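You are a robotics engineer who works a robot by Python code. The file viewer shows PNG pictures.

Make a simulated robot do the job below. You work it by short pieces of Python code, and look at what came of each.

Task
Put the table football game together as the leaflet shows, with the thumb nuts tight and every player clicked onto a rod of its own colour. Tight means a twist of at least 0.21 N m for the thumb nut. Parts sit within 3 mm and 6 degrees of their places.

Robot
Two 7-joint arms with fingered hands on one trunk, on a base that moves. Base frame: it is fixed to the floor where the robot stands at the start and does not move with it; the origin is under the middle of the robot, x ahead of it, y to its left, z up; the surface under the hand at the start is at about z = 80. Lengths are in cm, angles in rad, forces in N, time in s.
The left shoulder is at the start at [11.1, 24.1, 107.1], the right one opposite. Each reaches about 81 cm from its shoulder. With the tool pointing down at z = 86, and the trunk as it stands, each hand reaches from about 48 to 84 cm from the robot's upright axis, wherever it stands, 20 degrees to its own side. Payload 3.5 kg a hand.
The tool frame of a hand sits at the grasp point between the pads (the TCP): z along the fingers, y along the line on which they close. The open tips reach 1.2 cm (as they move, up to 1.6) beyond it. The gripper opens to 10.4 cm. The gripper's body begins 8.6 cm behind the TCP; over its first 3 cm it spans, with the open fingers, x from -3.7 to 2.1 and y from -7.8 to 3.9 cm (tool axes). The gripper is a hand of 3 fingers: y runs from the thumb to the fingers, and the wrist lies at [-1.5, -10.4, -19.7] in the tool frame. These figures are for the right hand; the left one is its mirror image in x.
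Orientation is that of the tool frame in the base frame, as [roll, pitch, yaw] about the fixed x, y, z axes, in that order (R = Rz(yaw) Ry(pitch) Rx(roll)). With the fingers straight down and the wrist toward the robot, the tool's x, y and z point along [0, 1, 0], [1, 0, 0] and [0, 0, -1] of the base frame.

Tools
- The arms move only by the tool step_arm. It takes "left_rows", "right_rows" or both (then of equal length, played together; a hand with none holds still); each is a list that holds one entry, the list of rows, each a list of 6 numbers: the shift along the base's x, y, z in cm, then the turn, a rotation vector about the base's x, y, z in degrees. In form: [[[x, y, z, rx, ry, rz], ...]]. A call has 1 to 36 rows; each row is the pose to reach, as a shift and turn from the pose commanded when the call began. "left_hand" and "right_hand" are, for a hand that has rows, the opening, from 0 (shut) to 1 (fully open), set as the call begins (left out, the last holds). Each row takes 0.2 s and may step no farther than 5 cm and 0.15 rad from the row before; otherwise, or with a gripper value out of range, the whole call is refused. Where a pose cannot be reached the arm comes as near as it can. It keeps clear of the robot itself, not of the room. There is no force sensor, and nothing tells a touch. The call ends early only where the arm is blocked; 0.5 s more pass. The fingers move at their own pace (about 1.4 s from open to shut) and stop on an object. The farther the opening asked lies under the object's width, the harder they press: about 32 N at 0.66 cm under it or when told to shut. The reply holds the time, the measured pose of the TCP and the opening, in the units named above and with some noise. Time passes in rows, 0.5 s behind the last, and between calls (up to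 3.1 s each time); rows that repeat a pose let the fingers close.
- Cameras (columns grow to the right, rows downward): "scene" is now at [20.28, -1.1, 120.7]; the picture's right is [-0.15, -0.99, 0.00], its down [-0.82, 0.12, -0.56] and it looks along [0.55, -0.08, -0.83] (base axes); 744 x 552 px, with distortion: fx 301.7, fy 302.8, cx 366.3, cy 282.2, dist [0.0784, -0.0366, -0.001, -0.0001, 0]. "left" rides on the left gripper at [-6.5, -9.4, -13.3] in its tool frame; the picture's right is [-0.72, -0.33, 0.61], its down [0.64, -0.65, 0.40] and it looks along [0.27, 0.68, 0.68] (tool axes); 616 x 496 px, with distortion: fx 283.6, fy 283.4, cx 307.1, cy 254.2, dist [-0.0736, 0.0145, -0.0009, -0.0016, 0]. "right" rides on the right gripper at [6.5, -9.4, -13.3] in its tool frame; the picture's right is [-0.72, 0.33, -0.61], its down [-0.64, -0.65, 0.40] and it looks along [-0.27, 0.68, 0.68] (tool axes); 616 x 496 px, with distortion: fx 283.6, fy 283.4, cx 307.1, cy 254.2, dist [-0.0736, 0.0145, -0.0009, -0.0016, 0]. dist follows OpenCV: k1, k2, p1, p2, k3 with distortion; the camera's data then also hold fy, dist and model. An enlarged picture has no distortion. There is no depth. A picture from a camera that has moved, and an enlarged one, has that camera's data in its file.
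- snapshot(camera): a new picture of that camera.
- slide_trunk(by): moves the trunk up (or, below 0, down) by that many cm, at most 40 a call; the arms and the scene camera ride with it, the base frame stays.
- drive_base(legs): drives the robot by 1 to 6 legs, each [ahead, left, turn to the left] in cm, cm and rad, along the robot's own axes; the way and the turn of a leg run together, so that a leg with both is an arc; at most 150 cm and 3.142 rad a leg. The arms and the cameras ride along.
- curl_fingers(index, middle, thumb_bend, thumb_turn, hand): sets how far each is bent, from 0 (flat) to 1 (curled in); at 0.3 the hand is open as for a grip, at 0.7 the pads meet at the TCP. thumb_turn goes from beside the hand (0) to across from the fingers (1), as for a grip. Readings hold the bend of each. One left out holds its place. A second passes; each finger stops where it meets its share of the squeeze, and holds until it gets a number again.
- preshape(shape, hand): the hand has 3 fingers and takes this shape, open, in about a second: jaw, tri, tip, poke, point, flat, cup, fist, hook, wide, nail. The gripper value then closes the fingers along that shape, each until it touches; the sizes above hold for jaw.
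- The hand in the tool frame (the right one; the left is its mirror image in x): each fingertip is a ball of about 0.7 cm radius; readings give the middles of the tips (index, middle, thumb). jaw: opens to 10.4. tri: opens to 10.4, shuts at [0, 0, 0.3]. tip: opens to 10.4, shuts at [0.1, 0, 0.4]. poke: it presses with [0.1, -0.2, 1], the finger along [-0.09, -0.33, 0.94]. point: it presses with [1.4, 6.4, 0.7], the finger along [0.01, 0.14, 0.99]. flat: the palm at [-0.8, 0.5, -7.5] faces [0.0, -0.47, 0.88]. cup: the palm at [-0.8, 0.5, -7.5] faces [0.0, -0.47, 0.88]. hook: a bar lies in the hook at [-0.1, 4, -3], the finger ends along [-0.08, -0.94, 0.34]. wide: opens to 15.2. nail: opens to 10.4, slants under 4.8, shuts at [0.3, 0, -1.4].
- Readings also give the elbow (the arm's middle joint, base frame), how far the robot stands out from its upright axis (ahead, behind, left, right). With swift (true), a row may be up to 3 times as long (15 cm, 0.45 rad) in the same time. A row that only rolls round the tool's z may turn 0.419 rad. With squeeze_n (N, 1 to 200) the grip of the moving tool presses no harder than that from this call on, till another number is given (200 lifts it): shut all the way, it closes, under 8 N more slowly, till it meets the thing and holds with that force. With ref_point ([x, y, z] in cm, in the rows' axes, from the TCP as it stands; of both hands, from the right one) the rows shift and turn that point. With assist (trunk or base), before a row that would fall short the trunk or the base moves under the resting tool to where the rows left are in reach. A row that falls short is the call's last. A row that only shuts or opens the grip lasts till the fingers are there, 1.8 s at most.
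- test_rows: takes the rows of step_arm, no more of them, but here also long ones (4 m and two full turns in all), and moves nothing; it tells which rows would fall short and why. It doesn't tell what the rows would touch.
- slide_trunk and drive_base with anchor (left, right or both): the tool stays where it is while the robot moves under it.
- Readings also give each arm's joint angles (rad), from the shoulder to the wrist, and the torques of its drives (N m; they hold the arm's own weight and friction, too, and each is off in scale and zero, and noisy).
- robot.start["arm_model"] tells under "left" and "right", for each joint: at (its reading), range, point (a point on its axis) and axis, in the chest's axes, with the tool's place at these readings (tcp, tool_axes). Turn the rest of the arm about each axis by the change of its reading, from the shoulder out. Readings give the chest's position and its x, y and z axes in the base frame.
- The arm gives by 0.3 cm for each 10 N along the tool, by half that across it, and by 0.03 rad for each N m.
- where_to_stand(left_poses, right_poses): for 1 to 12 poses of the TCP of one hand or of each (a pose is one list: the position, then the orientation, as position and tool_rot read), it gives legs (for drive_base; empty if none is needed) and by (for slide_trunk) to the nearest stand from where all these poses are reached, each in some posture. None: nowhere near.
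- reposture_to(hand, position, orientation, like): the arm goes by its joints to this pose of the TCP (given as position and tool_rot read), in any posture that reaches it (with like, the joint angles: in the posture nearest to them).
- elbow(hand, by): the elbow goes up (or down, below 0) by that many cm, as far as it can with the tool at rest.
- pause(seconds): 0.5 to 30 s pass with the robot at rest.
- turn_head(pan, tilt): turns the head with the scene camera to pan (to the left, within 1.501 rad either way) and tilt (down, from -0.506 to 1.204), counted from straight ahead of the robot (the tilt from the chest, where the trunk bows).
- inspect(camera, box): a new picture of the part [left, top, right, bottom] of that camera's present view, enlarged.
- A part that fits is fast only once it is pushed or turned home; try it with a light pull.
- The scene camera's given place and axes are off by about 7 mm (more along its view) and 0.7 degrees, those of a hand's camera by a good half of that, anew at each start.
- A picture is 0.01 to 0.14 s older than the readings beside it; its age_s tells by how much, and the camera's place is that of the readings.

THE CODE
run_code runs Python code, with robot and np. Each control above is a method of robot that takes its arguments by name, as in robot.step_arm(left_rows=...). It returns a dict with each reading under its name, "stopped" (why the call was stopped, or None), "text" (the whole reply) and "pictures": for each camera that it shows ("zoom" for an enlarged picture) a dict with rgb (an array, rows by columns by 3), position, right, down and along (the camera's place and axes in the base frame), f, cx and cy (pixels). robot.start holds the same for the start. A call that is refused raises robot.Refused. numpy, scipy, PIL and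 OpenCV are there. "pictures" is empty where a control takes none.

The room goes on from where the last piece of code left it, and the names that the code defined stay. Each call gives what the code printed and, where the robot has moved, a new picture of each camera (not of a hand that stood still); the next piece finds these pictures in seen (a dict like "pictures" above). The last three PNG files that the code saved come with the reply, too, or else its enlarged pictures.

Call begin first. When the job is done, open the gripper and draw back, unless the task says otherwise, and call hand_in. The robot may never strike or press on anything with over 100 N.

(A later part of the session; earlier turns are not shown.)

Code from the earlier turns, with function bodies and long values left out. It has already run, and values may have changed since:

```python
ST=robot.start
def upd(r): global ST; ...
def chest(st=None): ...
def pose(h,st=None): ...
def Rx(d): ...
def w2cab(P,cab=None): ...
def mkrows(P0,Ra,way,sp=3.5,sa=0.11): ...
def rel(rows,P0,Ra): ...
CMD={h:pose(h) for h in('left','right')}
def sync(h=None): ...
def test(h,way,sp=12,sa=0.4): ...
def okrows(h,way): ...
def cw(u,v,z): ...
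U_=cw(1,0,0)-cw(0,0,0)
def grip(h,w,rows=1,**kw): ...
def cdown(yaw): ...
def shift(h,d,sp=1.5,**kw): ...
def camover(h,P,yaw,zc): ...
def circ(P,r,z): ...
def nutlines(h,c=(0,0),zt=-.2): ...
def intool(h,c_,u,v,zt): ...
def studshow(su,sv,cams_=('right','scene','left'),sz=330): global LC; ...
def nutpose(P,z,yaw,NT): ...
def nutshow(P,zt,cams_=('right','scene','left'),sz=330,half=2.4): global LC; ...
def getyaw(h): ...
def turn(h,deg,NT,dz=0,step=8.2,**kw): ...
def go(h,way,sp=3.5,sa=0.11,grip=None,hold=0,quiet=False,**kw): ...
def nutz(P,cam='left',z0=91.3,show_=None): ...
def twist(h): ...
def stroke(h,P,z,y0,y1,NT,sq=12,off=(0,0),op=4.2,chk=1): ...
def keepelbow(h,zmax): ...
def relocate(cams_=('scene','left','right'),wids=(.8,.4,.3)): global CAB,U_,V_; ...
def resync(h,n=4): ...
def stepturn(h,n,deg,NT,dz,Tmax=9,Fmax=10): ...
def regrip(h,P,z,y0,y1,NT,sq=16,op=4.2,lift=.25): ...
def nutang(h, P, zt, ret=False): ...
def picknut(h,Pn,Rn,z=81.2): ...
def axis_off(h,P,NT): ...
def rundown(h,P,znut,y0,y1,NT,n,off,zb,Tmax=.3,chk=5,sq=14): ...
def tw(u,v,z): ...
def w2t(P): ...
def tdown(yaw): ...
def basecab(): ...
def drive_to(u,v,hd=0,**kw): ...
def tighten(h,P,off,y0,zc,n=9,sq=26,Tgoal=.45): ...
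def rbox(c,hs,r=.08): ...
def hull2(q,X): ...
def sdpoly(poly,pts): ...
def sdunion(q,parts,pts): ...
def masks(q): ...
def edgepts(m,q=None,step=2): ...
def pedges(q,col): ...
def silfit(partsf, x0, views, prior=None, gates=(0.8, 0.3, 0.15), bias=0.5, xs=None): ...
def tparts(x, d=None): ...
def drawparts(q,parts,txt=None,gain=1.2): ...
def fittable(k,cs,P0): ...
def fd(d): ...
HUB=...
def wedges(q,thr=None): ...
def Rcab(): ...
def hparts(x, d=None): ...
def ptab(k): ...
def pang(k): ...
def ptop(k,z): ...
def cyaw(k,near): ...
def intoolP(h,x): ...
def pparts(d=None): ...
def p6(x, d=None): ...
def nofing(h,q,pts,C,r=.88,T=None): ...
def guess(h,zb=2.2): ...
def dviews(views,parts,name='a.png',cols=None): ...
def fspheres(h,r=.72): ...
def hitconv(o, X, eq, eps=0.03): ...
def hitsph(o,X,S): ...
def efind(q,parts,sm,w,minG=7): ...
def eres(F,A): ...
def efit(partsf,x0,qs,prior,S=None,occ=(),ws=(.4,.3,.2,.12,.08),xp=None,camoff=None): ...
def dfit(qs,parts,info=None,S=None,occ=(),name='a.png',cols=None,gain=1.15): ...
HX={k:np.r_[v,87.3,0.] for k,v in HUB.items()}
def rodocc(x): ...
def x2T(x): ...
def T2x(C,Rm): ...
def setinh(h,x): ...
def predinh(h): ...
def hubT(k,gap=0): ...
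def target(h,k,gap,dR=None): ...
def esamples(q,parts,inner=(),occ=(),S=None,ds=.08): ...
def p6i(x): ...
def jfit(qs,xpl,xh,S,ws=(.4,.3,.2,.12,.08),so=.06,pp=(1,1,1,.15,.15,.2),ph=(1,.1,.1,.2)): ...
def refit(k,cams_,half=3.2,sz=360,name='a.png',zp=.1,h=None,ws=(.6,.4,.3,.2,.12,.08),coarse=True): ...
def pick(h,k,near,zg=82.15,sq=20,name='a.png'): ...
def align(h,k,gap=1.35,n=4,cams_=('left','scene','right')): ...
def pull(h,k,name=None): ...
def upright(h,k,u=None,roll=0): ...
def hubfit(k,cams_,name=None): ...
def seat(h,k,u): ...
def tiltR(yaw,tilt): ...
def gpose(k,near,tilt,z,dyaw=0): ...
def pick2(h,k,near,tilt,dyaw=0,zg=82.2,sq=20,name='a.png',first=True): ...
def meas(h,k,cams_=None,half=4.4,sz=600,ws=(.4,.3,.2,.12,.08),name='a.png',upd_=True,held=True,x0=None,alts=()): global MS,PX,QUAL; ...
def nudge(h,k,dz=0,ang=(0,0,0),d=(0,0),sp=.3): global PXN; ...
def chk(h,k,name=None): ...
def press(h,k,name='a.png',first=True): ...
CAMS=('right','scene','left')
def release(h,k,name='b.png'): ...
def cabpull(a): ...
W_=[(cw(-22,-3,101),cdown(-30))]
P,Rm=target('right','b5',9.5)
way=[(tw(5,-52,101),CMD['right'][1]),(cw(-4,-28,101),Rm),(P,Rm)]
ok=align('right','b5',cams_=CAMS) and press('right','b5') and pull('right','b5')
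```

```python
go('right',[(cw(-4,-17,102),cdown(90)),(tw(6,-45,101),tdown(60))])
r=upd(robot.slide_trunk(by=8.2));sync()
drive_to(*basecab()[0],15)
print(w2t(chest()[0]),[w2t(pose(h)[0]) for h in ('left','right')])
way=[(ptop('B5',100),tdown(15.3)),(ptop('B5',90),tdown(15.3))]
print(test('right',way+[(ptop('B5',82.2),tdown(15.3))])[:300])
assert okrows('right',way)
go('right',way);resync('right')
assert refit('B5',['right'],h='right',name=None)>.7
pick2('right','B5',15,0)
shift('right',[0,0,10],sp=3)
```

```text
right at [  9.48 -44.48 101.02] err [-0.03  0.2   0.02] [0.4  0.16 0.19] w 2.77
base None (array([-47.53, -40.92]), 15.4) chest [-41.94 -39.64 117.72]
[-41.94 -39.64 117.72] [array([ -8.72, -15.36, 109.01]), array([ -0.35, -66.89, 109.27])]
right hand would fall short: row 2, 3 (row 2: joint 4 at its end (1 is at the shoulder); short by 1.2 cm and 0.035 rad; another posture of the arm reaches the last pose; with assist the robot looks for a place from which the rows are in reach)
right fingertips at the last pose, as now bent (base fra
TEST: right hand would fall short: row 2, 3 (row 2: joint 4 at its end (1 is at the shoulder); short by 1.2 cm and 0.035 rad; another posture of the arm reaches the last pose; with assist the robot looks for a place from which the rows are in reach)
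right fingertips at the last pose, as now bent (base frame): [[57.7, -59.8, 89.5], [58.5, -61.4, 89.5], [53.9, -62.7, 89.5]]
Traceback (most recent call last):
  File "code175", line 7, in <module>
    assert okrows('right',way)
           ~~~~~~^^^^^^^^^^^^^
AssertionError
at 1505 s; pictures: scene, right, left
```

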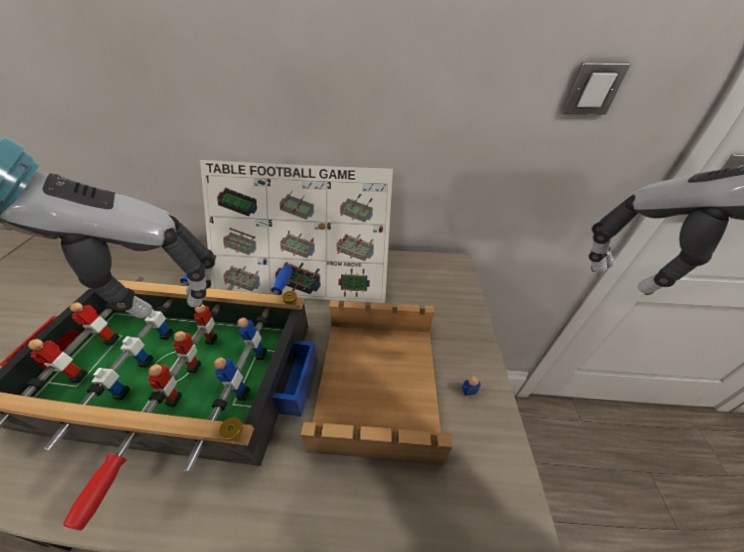

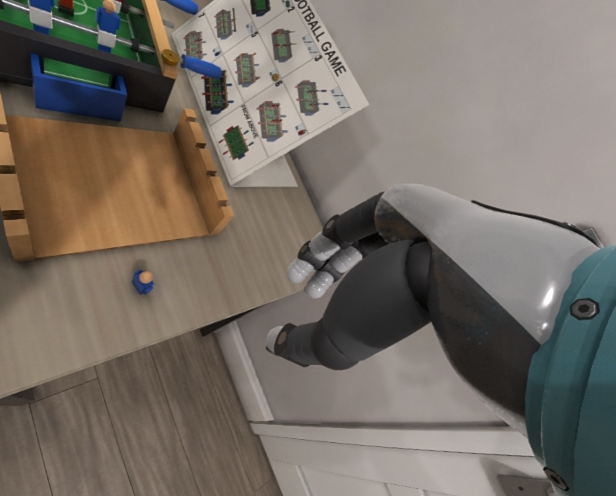

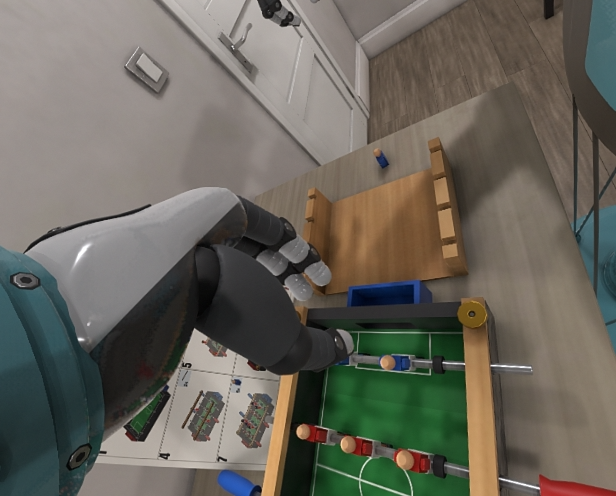

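```python
drive_to(-48,-24,0)
print([w2t(pose(h)[0]) for h in ('left','right')])
way=[(ptop('B5',100),tdown(15.3)),(ptop('B5',90),tdown(15.3))]
print(test('right',way+[(ptop('B5',82.2),tdown(15.3))])[:300])
assert okrows('right',way)
go('right',way);resync('right')
assert refit('B5',['right'],h='right',name=None)>.7
pick2('right','B5',15,0)
shift('right',[0,0,12],sp=3)
```

```text
base None (array([-47.72, -24.4 ]), 0.7) chest [-42.35 -24.23 117.62]
[array([ -3.94,  -9.14, 108.94]), array([ -9.34, -61.09, 109.21])]
every row is in reach
right fingertips at the last pose, as now bent (base frame): [[57.8, -59.9, 81.8], [58.5, -61.4, 81.8], [53.9, -62.7, 81.8]]
right at [  3.17 -55.48  89.93] err [ 0.03 -0.02 -0.07] [-0.01 -0.11 -0.14] w 2.77
resync [-0.06 -0.05 -0.03] [0.09 0.06 0.03] [ 0.03 -0.04 -0.1 ]
B5 [ -0.94 -55.52  80.  ] dz 0.05 wide -75.7 244 258
B5 [ -1.02 -55.41  80.  ] dz 0.01 wide -75.4 199 216
B5 [ -1.02 -55.39  80.  ] dz -0.02 wide -77.5 221 301
in tool [-0.   -0.12  0.34]
right w 1.05 tips [[0.8, 1.31, 0.42], [-0.93, 1.31, 0.5], [-0.02, -1.13, 0.26]] tq [7.49, 7.49, 5.37, 2.52, -0.18, 0.48, 0.09]
right w 1.02 tips [[0.8, 1.31, 0.42], [-0.93, 1.31, 0.5], [-0.02, -1.13, 0.26]] tq [7.82, 7.65, 5.85, 1.95, -0.14, 0.38, 0.08]
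right at [  3.16 -55.57 103.16] err [ 0.13 -0.1  -0.04] [ 0.15  0.09 -0.26] w 1.02
at 1519 s; pictures: scene, right, left, a.png
```

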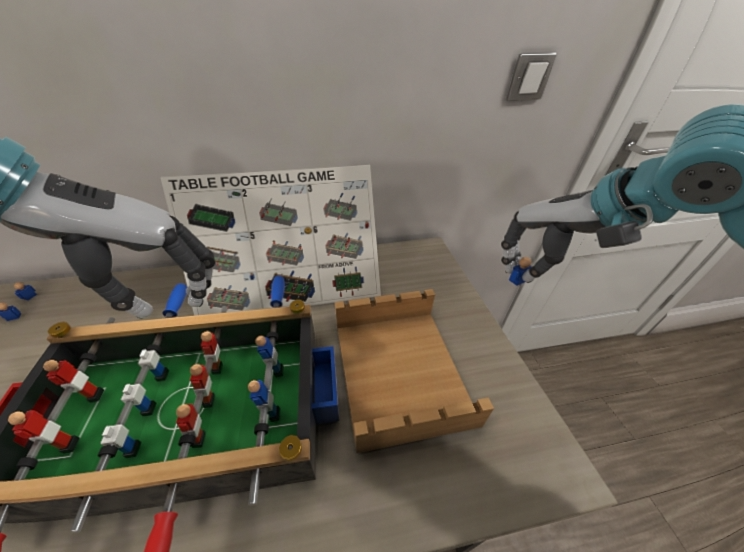

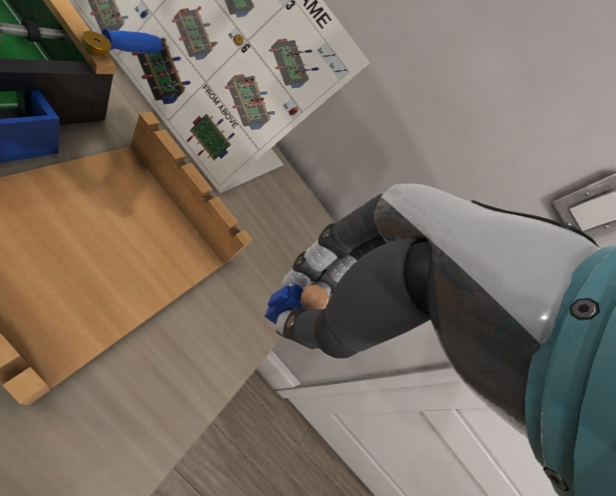

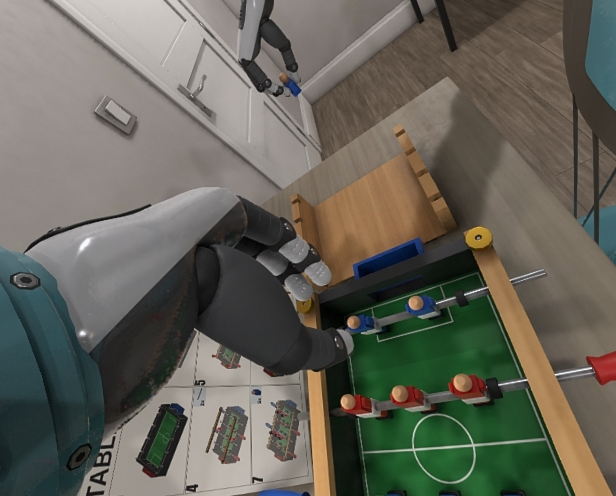

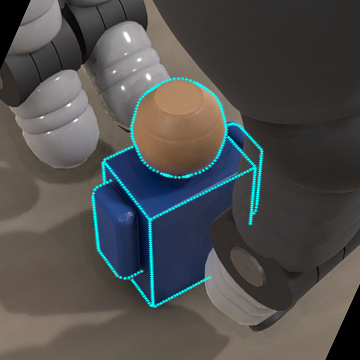

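```python
drive_to(-48,8,0)
r=upd(robot.turn_head(pan=0,tilt=0.8))
W_=[(cw(-10,24,102),cdown(-42))]
if okrows('left',W_): go('left',W_)
relocate()
P,Rm=target('right','b1',10)
way=[(cw(4,-15,103),cdown(60)),(P+[0,0,1],Rm),(P,Rm)]
assert okrows('right',way)
go('right',way);resync('right')
assert hubfit('b1',CAMS,name='a.png')>.6
go('right',target('right','b1',2.6),sp=2)
meas('right','b1',name='b.png',ws=(.6,.4,.3,.2,.12,.08))
```

```text
base None (array([-47.63,   7.98]), 0.4) chest [-42.59   8.15 117.77]
left at [-10.06  24.22 102.06] err [-0.09  0.21  0.06] [ 0.07 -0.09 -0.01] w 3.11
cab 46.09 -7.05 6.98 n=418 rms 0.070
right at [  6.29   5.27 100.53] err [ 0.07  0.13 -0.06] [0.09 0.01 0.1 ] w 1.0
resync [ 0.04 -0.02 -0.1 ] [0.03 0.1  0.11] [ 0.09 -0.02  0.13]
b1 [ 6.31  4.99 87.28] roll -0.7 450 497
right at [ 6.19  5.13 93.33] err [-0.11 -0.1   0.16] [0.15 0.08 0.1 ] w 1.0
b1 hub [ 6.25  4.99 87.35] roll -0.7 | rel [0.12 0.16 2.6 ] ang [-2.6 -0.9  1.4] (952/1124) off 0.05
at 1532 s; pictures: scene, right, left, a.png, b.png
```

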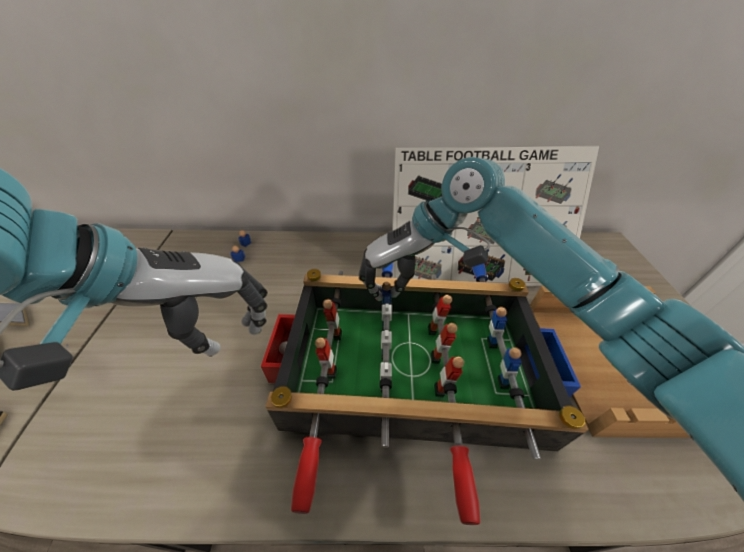

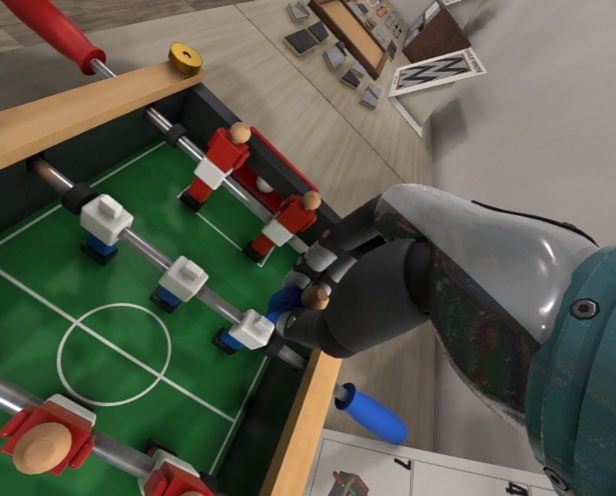

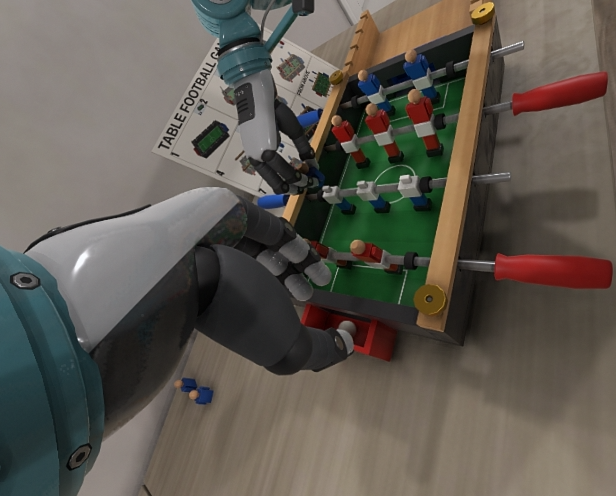

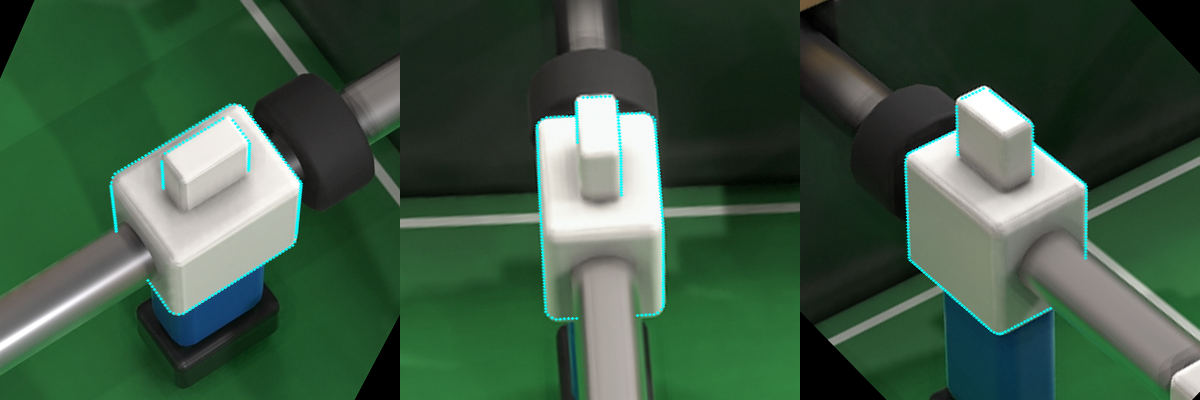

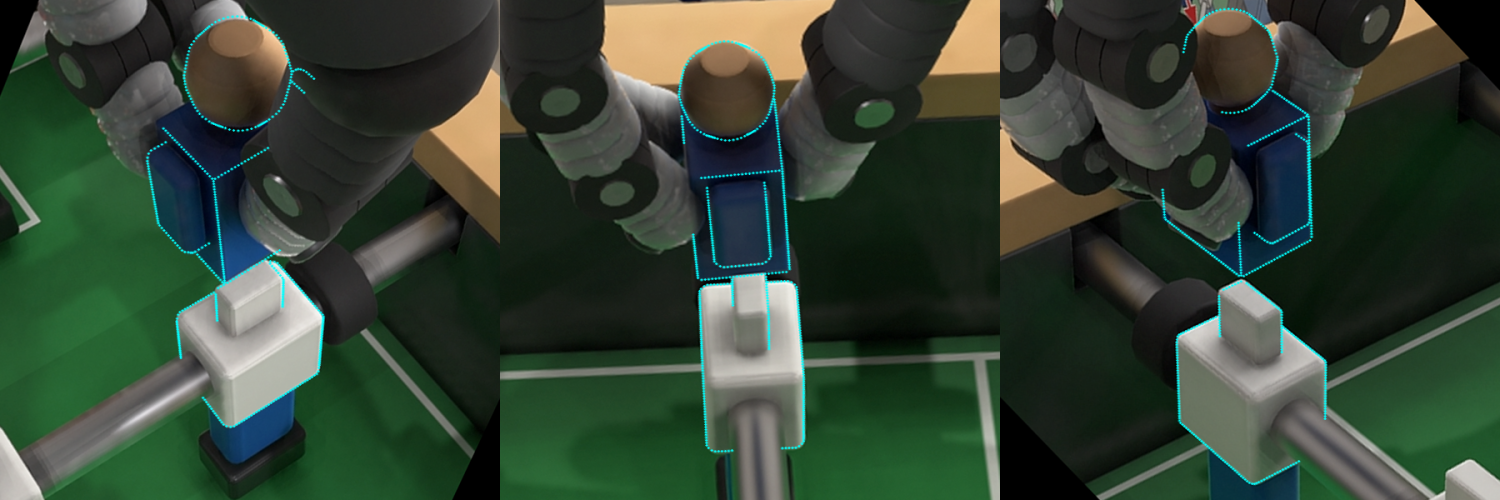

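```python
def settle(h,k,u=None,roll=0,n=2):
    for i in range(n):
        meas(h,k,held=False,name=None,alts=[PX.copy()]);x=HX[k].copy();e=(pose(h)[0]-CMD[h][0])[2]
        dz=-(max(x[2]-87.29,0)+.06) if x[2]>87.305 else 0
        if abs(np.degrees(x[3])-roll)<.8 and dz==0 and (u is None or abs(u-x[0])<.08):break
        C=cw(*x[:3]);dR=Rcab()@Rx(roll-np.degrees(x[3]))@Rcab().T;P,Rm=CMD[h]
        go(h,(C+dR@(P-C)+U_*(0 if u is None else u-x[0])+[0,0,dz],dR@Rm),sp=.3,sa=.03,quiet=True)
        HX[k][3]=np.radians(roll);HX[k][2]=87.3
        if u is not None:HX[k][0]=u
def seat(h,k,u):
    ok=align(h,k,cams_=CAMS) and press(h,k) and pull(h,k)
    if ok:
        HX[k][2]=87.32;settle(h,k,u);release(h,k)
    return ok
seat('right','b1',6.2)
```

```text
b1 hub [ 6.26  4.99 87.35] roll -0.7 | rel [-0.05 -0.08  1.33] ang [0.4 0.5 2.5] (830/967) off 0.04
b1 hub [ 6.26  4.98 87.35] roll -0.6 | rel [-0.04  0.06  1.46] ang [1.4 0.3 1.7] (849/1020) off 0.03
b1 hub [ 6.27  4.98 87.31] roll -0.1 | rel [0.03 0.01 0.67] ang [-0.6  0.8  0.1] (823/951) off 0.02
    err [-0.11  0.03 -0.06] w 1.06
b1 hub [ 6.29  4.98 87.28] roll -0.3 | rel [0.02 0.02 0.35] ang [-0.3  0.7  0.1] (837/940) off 0.01
    err [-0.07  0.   -0.1 ] w 1.06
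b1 hub [ 6.27  4.98 87.26] roll -0.3 | rel [-0.03  0.04  0.11] ang [ 0.3  0.1 -0.1] (802/890) off 0.01
    err [-0.28  0.1   0.05] w 1.05
b1 hub [ 6.28  4.99 87.25] roll 0.7 | rel [-0.    0.02  0.07] ang [-1.  -0.  -0.3] (818/922) off 0.01
    err [-0.07  0.04  0.16] w 1.06
b1 hub [ 6.28  4.99 87.24] roll 0.5 | rel [-0.    0.02  0.07] ang [-1.1  0.1 -0.4] (813/929) off 0.02
    err [-0.06  0.06  0.43] w 1.07
b1 hub [ 6.28  4.99 87.24] roll 0.9 | rel [-0.    0.02  0.06] ang [-0.9  0.1 -0.3] (790/896) off 0.02
    err [-0.2   0.13  0.85] w 1.07
b1 hub [ 6.28  4.99 87.24] roll 0.9 | rel [-0.    0.02  0.07] ang [-1.   0.1 -0.4] (802/896) off 0.02
    err [-0.2   0.13  0.85] w 1.07
b1 hub [ 6.39  5.   87.29] roll 2.0 | rel [0.   0.01 0.07] ang [-0.9  0.2 -0.3] (798/902) off 0.02
    err [ 0.07 -0.   -0.24] w 1.05
b1 hub [ 6.39  4.98 87.49] roll 2.2 | rel [-0.01  0.03  0.09] ang [-1.   0.5  0.1] (768/884) off 0.05
    err [-0.05 -0.17 -0.04] w 1.06
CLICKED
b1 hub [ 6.39  4.99 87.31] roll 2.2 | rel [0.   0.01 0.06] ang [-1.1 -0.  -0.2] (781/885) off 0.01
b1 hub [ 6.2   5.03 87.27] roll -0.0 | rel [0.   0.02 0.06] ang [-0.9  0.1 -0.5] (864/945) off 0.00
b1 hub [ 6.18  5.04 87.26] roll -1.5 | rel [ 0.   -0.01  0.06] ang [-0.9  0.  -1.6] (878/1009) off 0.01
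b1 hub [ 6.16  5.02 87.28] roll 0.5 | rel [0.02 0.02 0.05] ang [-0.8  0.  -0.1] (928/1041) off 0.02
b1 hub [ 6.13  5.02 87.35] roll 0.7 | rel [0.01 0.01 0.06] ang [-0.8 -0.2 -0. ] (1075/1130) off 0.05
at 1547 s; pictures: scene, right, a.png, b.png
```

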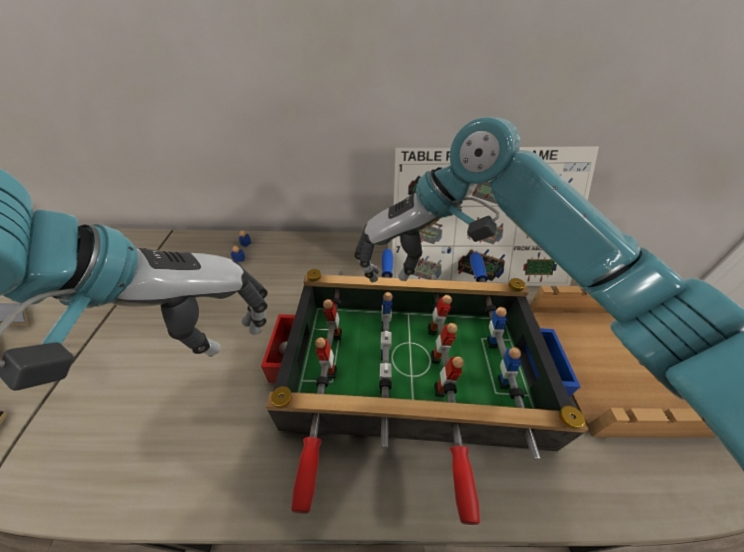

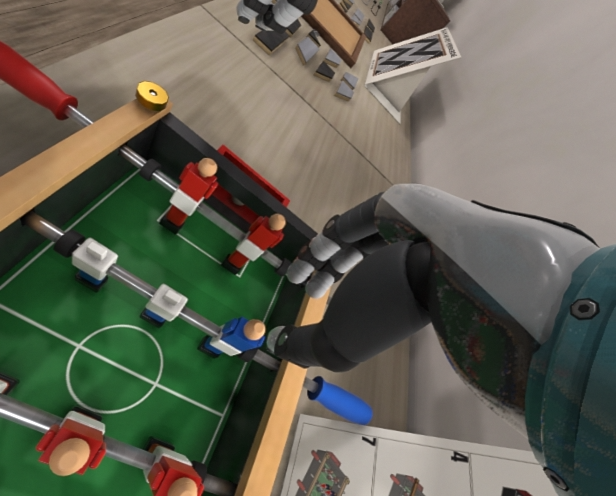

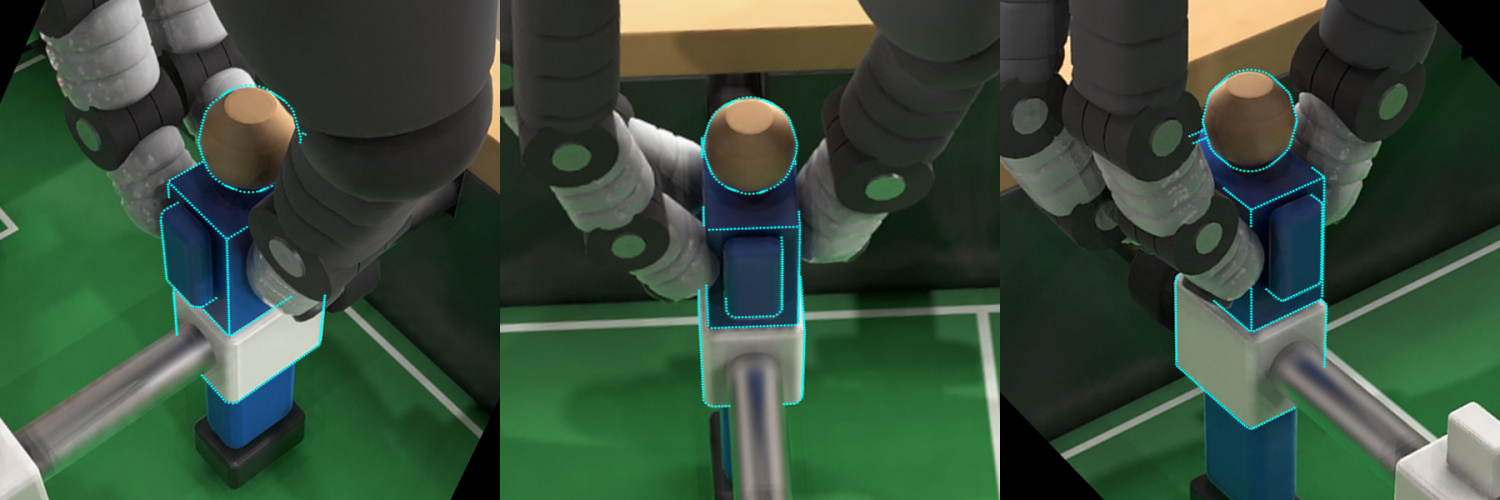

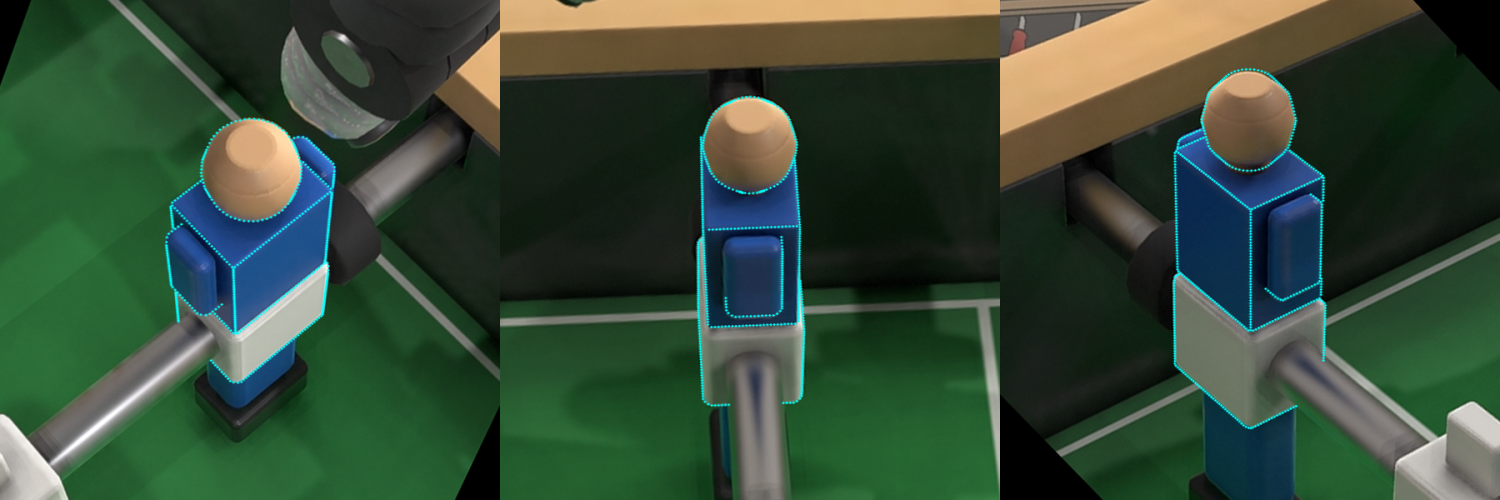

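```python
go('right',[(cw(4,4,104),cdown(80)),(cw(-2,-8,110),cdown(50))])
go('left',(cw(-14,26,111),cdown(-40)))
def toleft():
    drive_to(-47,39,0);drive_to(-47,39,38)
    upd(robot.slide_trunk(by=float(109.5-chest()[0][2])));sync()
    upd(robot.turn_head(pan=-0.6,tilt=0.7))
    print(w2t(chest()[0]),[w2t(pose(h)[0]) for h in ('left','right')])
toleft()
for k,y,t in [('B2',14.2,0),('B1',60.8,0)]:
    Rm=tiltR(y,t);P=ptop(k,82.15);print(k,test('right',[(P+[0,0,14],Rm),(P,Rm)])[:200])
for k in ['b2','b3']:
    P=cw(*HUB[k],90.5);print(k,test('right',[(P+[0,0,11],cdown(90)),(P,cdown(90))])[:200])
```

```text
right at [ -2.    -7.99 109.95] err [ 0.    0.01 -0.05] [ 0.54 -0.28 -0.19] w 2.99
left at [-14.01  26.1  111.2 ] err [-0.02  0.1   0.2 ] [-0.1  -0.25 -0.03] w 3.11
base None (array([-47.07,  38.3 ]), 0.4) chest [-41.47  38.5  117.83]
base None (array([-46.67,  39.12]), 38.6) chest [-42.64  42.57 117.84]
[-40.3   44.44 109.33] [array([-30.5 ,  75.86, 101.69]), array([ -2.2 ,  54.25, 101.71])]
B2 every row is in reach
right fingertips at the last pose, as now bent (base frame): [[69.8, 41.0, 81.6], [70.5, 39.4, 81.6], [65.9, 38.2, 81.7]]
B1 every row is in reach
right fingertips at the last pose, as now bent (base frame): [[74.3, 43.0, 81.6], [76.0, 42.4, 81.6], [73.6, 38.2, 81.7]]
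b2 every row is in reach
right fingertips at the last pose, as now bent (base frame): [[44.3, 0.2, 89.9], [46.1, 0.4, 89.9], [45.7, -4.4, 90.1]]
b3 every row is in reach
right fingertips at the last pose, as now bent (base frame): [[38.1, -0.6, 89.9], [39.9, -0.4, 89.9], [39.6, -5.1, 90.1]]
at 1557 s; pictures: scene, right, left
```

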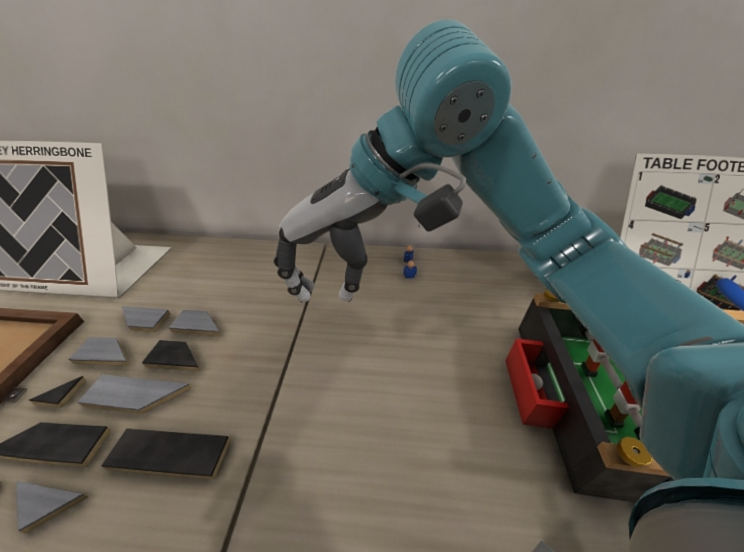

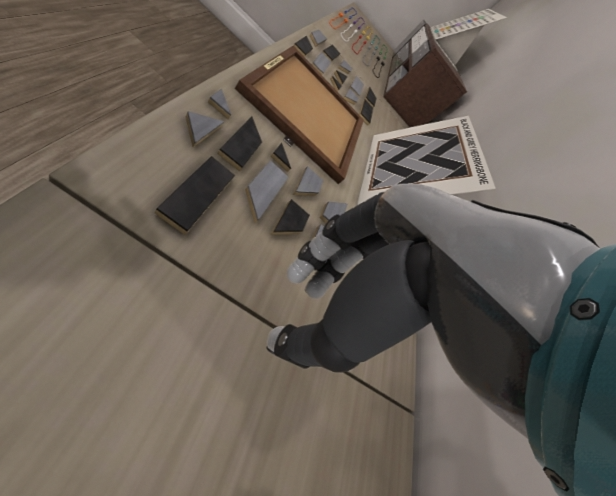

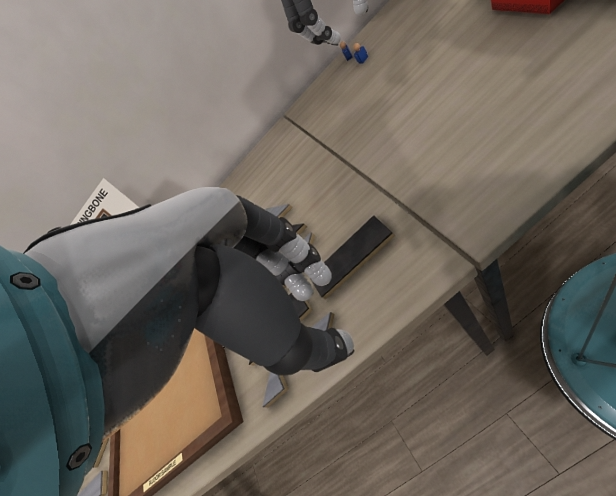

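```python
way=[(tw(20,44,100),tdown(62)),(ptop('B1',96),tdown(60.8)),(ptop('B1',90),tdown(60.8))]
assert okrows('right',way)
go('right',way);resync('right');print('elbow',w2t(ST['right_elbow']))
refit('B1',['right'],h='right',name='a.png');refit('B2',['right'],h='right',name='b.png')
```

```text
right at [33.96 43.6  89.78] err [ 0.05 -0.05 -0.22] [-0.09  0.03  0.2 ] w 2.99
resync [ 0.1   0.13 -0.16] [0.09 0.05 0.03] [-0.09  0.03  0.2 ]
elbow [  5.92  23.41 103.11]
B1 [35.12 41.52 80.  ] dz 0.04 wide -28.2 240 255
B2 [28.65 41.4  80.  ] dz 0.03 wide -78.8 239 245
at 1564 s; pictures: scene, right, a.png, b.png
```

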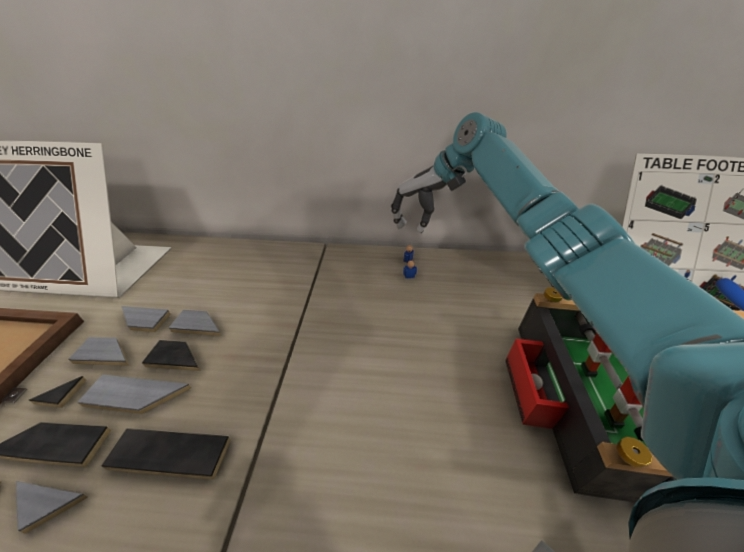

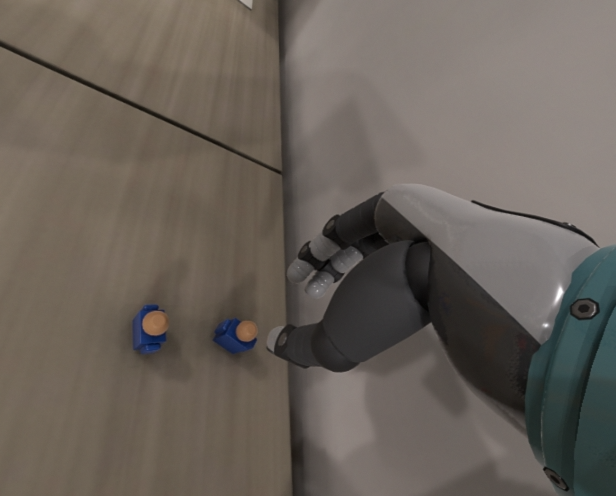

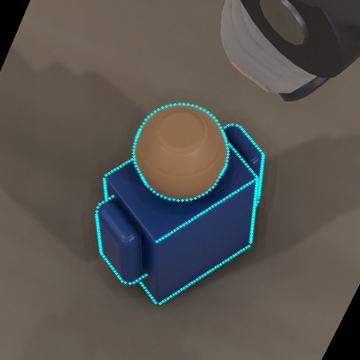

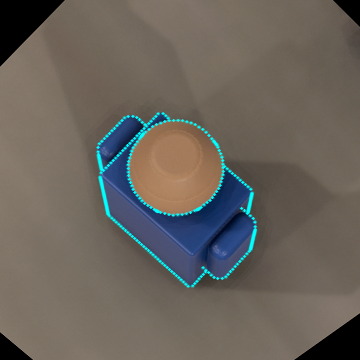

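```python
r=upd(robot.elbow(hand='right',by=5));print('elbow',w2t(ST['right_elbow']))
go('right',gpose('B1',61,0,86.3),sp=2);print('elbow',w2t(ST['right_elbow']))
assert w2t(ST['right_elbow'])[2]>101
assert refit('B1',['right'],h='right',name=None,zp=.15)>.6
pick2('right','B1',61,0,first=False)
go('right',[(tw(24,42,100),tdown(65)),(tw(-2,52,102),tdown(88))])
def back():
    upd(robot.slide_trunk(by=float(117.6-chest()[0][2])));sync()
    drive_to(*basecab()[0],0);drive_to(-48,8,0)
    upd(robot.turn_head(pan=0,tilt=0.8))
    print([w2t(pose(h)[0]) for h in ('left','right')])
back()
```

```text
elbow [  5.97  21.14 107.65]
right at [33.65 43.36 86.41] err [-0.06 -0.18  0.11] [-0.07  0.08 -0.4 ] w 2.99
elbow [  5.38  20.18 106.05]
B1 [35.26 41.53 80.  ] dz 0.01 wide -29.3 220 252
B1 [35.3  41.52 80.  ] dz 0.04 wide -27.1 239 301
in tool [-0.29  0.    0.36]
right w 0.93 tips [[0.89, 1.14, 0.46], [-0.89, 1.31, 0.38], [0.02, -1.34, 0.32]] tq [13.21, 2.38, 4.34, 0.81, 0.38, 0.35, 0.09]
right w 0.94 tips [[0.89, 1.14, 0.46], [-0.89, 1.31, 0.38], [0.02, -1.34, 0.32]] tq [13.51, 0.12, 4.68, 0.96, 0.39, 0.32, 0.05]
right at [ -4.46  51.83 102.19] err [-0.52 -0.08  0.19] [-0.37 -0.11 -0.35] w 0.93
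base None (array([-46.77,  39.06]), -0.4) chest [-41.44  39.02 117.74]
base None (array([-48.09,   8.34]), -0.3) chest [-42.74   8.01 117.87]
[array([-12.19,  26.42, 109.87]), array([ -5.32, -10.1 , 110.28])]
at 1583 s; pictures: scene, right, left, a.png
```

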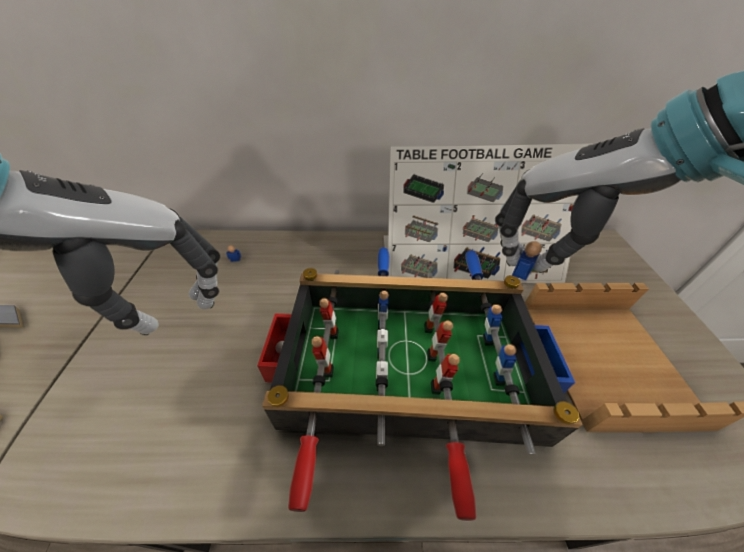

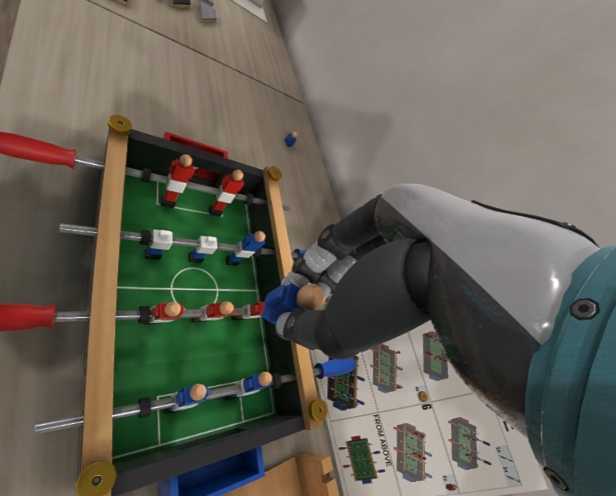

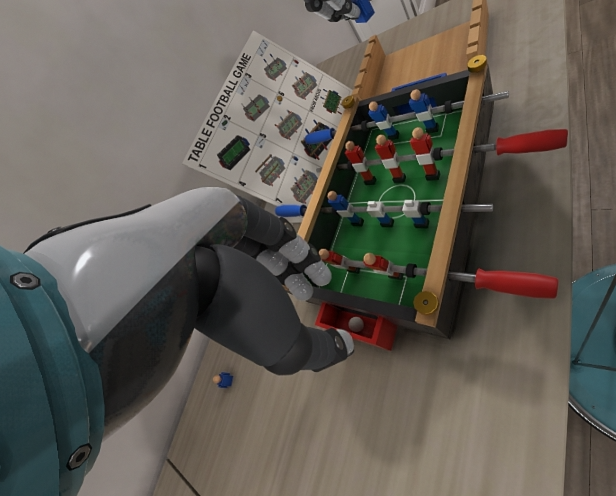

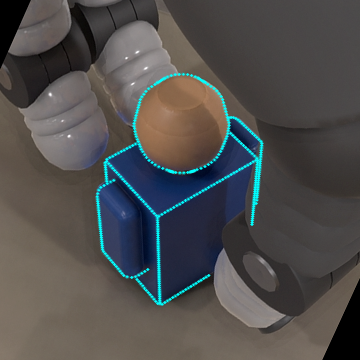

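```python
W_=[(cw(-14,23,102),cdown(-42))]
if okrows('left',W_): go('left',W_)
relocate()
HX['b2']=HX['b1']-[6.2,0,0,0];HX['b2'][2]=87.3
P,Rm=target('right','b2',10)
way=[(cw(-1,-3,105),cdown(75)),(P+[0,0,1],Rm),(P,Rm)]
assert okrows('right',way)
go('right',way);resync('right')
assert hubfit('b2',CAMS,name='a.png')>.6
go('right',target('right','b2',2.6),sp=2)
meas('right','b2',name='b.png',ws=(.6,.4,.3,.2,.12,.08))
```

```text
TEST: left hand would fall short: row 1 (row 1: joint 4 at its end (1 is at the shoulder); short by 4.7 cm and 0.017 rad; the last pose is in reach with the trunk moved by 10.0 cm; with assist the robot looks for a place from which the rows are in reach)
left fingertips at the last pose, as now bent (base frame): [[30.8, 12.0, 101.7], [31.8, 13.4, 101.7], [27.4, 15.5, 101.8]]
cab 46.12 -7.07 7.07 n=465 rms 0.076
right at [  0.05   4.94 100.58] err [ 0.13 -0.05 -0.01] [0.15 0.08 0.13] w 0.96
resync [ 0.05 -0.1  -0.09] [0.04 0.03 0.1 ] [ 0.1  -0.03  0.07]
b2 [-0.01  5.02 87.31] roll 0.2 449 496
right at [-0.03  5.31 93.26] err [-0.04  0.15  0.06] [0.07 0.07 0.13] w 0.96
b2 hub [-0.05  5.03 87.37] roll 0.2 | rel [-0.18  0.21  2.68] ang [-0.9 -0.7  6. ] (952/1113) off 0.03
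at 1588 s; pictures: scene, right, a.png, b.png
```

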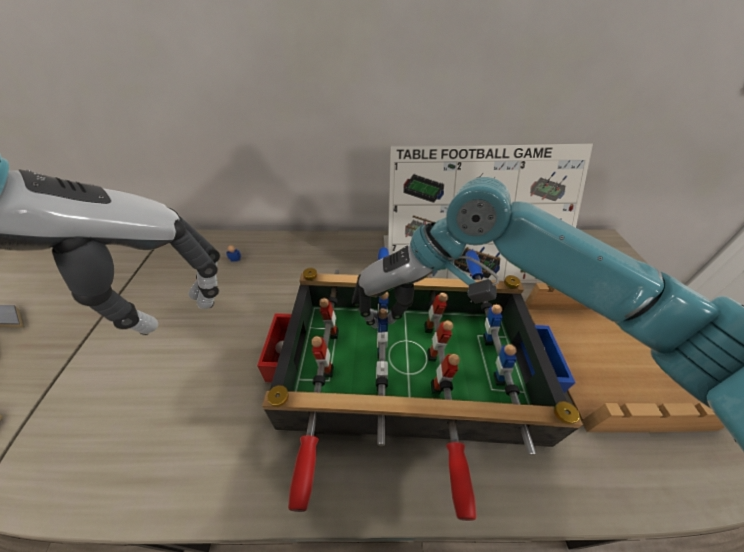

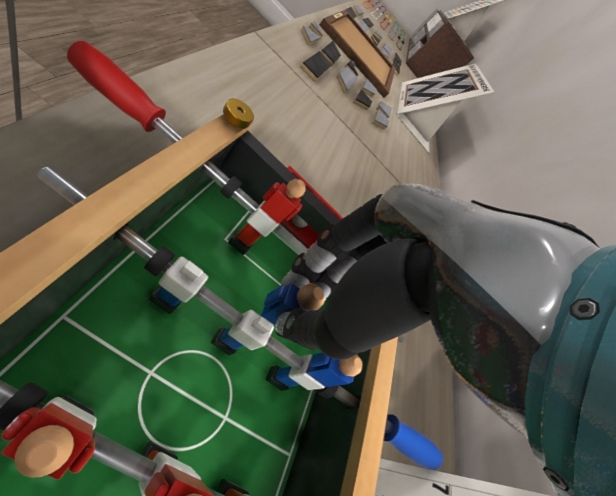

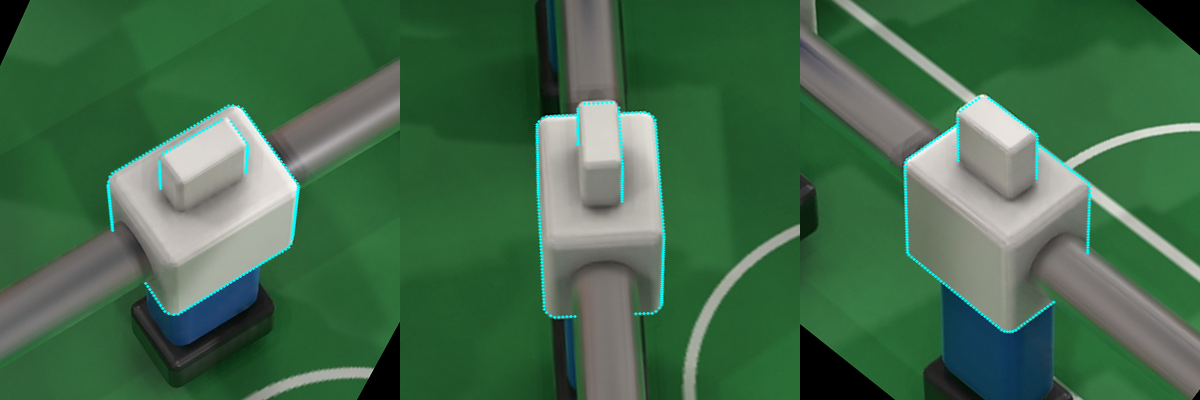

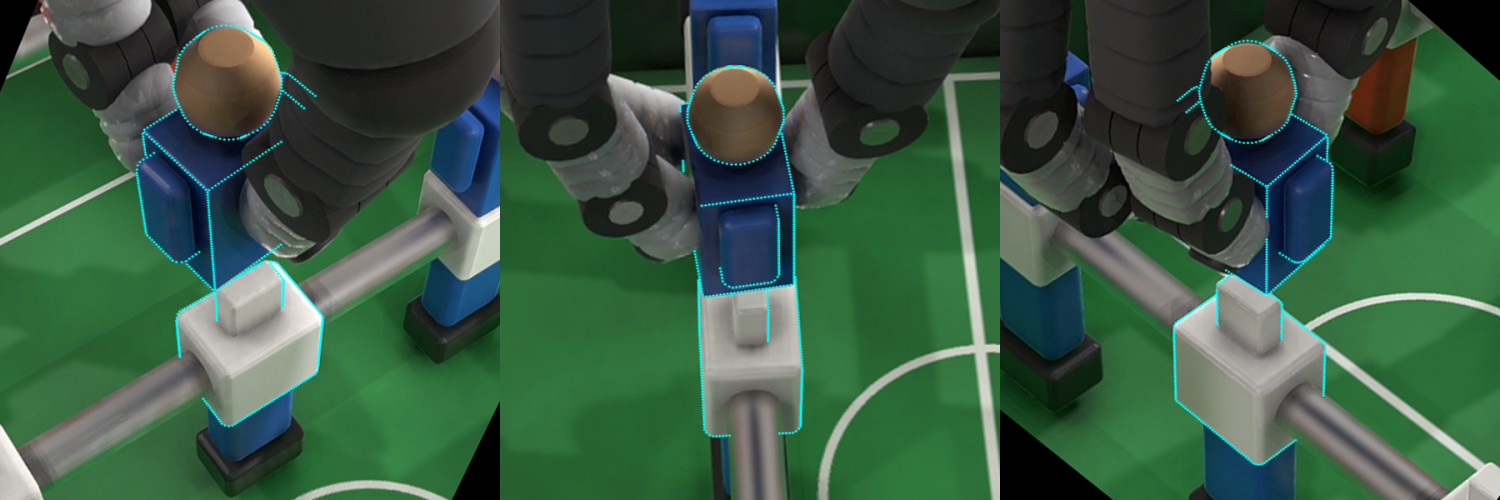

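```python
seat('right','b2',0.0)
```

```text
b2 hub [-0.05  5.02 87.37] roll 0.5 | rel [ 0.03 -0.06  1.36] ang [-0.4 -0.1 -0.2] (860/994) off 0.03
b2 hub [-0.04  5.01 87.34] roll 3.3 | rel [0.03 0.02 0.72] ang [-3.2 -0.3 -1.4] (839/947) off 0.03
    err [-0.02  0.07 -0.  ] w 0.95
b2 hub [-0.03  5.02 87.31] roll 1.7 | rel [0.01 0.05 0.48] ang [ 0.9 -0.1 -0. ] (810/902) off 0.02
    err [-0.04  0.04  0.08] w 0.95
b2 hub [-0.02  5.01 87.29] roll 1.6 | rel [0.02 0.02 0.17] ang [ 1.  -0.  -0.1] (828/919) off 0.02
    err [0.1  0.09 0.12] w 0.95
b2 hub [-0.04  5.01 87.29] roll 2.6 | rel [-0.01  0.04  0.03] ang [-0.4 -0.2 -0.4] (802/908) off 0.01
    err [-0.01  0.1   0.14] w 0.96
b2 hub [-0.04  5.02 87.29] roll 2.1 | rel [0.01 0.02 0.06] ang [-0.5 -0.1 -0.3] (775/901) off 0.02
    err [0.   0.1  0.41] w 0.96
b2 hub [-0.04  5.03 87.28] roll 1.4 | rel [0.01 0.01 0.06] ang [-0.4 -0.1 -0.3] (770/892) off 0.02
    err [0.01 0.03 0.67] w 0.98
b2 hub [-0.03  5.03 87.28] roll 1.4 | rel [0.01 0.01 0.06] ang [-0.5 -0.1 -0.4] (772/889) off 0.02
    err [0.01 0.03 0.67] w 0.98
b2 hub [-0.04  5.02 87.28] roll 2.4 | rel [0.01 0.02 0.04] ang [-0.4 -0.1 -0.2] (802/909) off 0.01
    err [ 0.05  0.09 -0.08] w 0.97
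b2 hub [-0.03  5.01 87.37] roll 2.5 | rel [0.02 0.02 0.07] ang [-0.4  0.5 -0.2] (813/919) off 0.02
    err [ 0.04  0.1  -0.11] w 0.94
b2 hub [-0.14  5.   87.47] roll 2.7 | rel [0.03 0.02 0.06] ang [-0.5  0.9  0.1] (796/900) off 0.02
    err [-0.11  0.05 -0.15] w 0.94
CLICKED
b2 hub [-0.14  4.99 87.3 ] roll 2.5 | rel [0.02 0.02 0.04] ang [-0.4 -0.1  0. ] (786/888) off 0.01
b2 hub [ 0.12  5.01 87.32] roll 0.4 | rel [0.02 0.02 0.04] ang [-0.7  0.  -0.4] (843/953) off 0.01
b2 hub [-0.01  5.04 87.31] roll -1.9 | rel [ 0.02 -0.01  0.04] ang [ 0.4 -0.2 -0.8] (857/992) off 0.03
b2 hub [-0.03  5.04 87.33] roll -1.8 | rel [ 0.03 -0.01  0.03] ang [-0.  -0.2 -0.8] (928/1059) off 0.03
b2 hub [-0.03  5.04 87.36] roll -1.7 | rel [ 0.01 -0.01  0.05] ang [-0.1 -0.1 -0.2] (1053/1110) off 0.03
at 1603 s; pictures: scene, right, a.png, b.png
```

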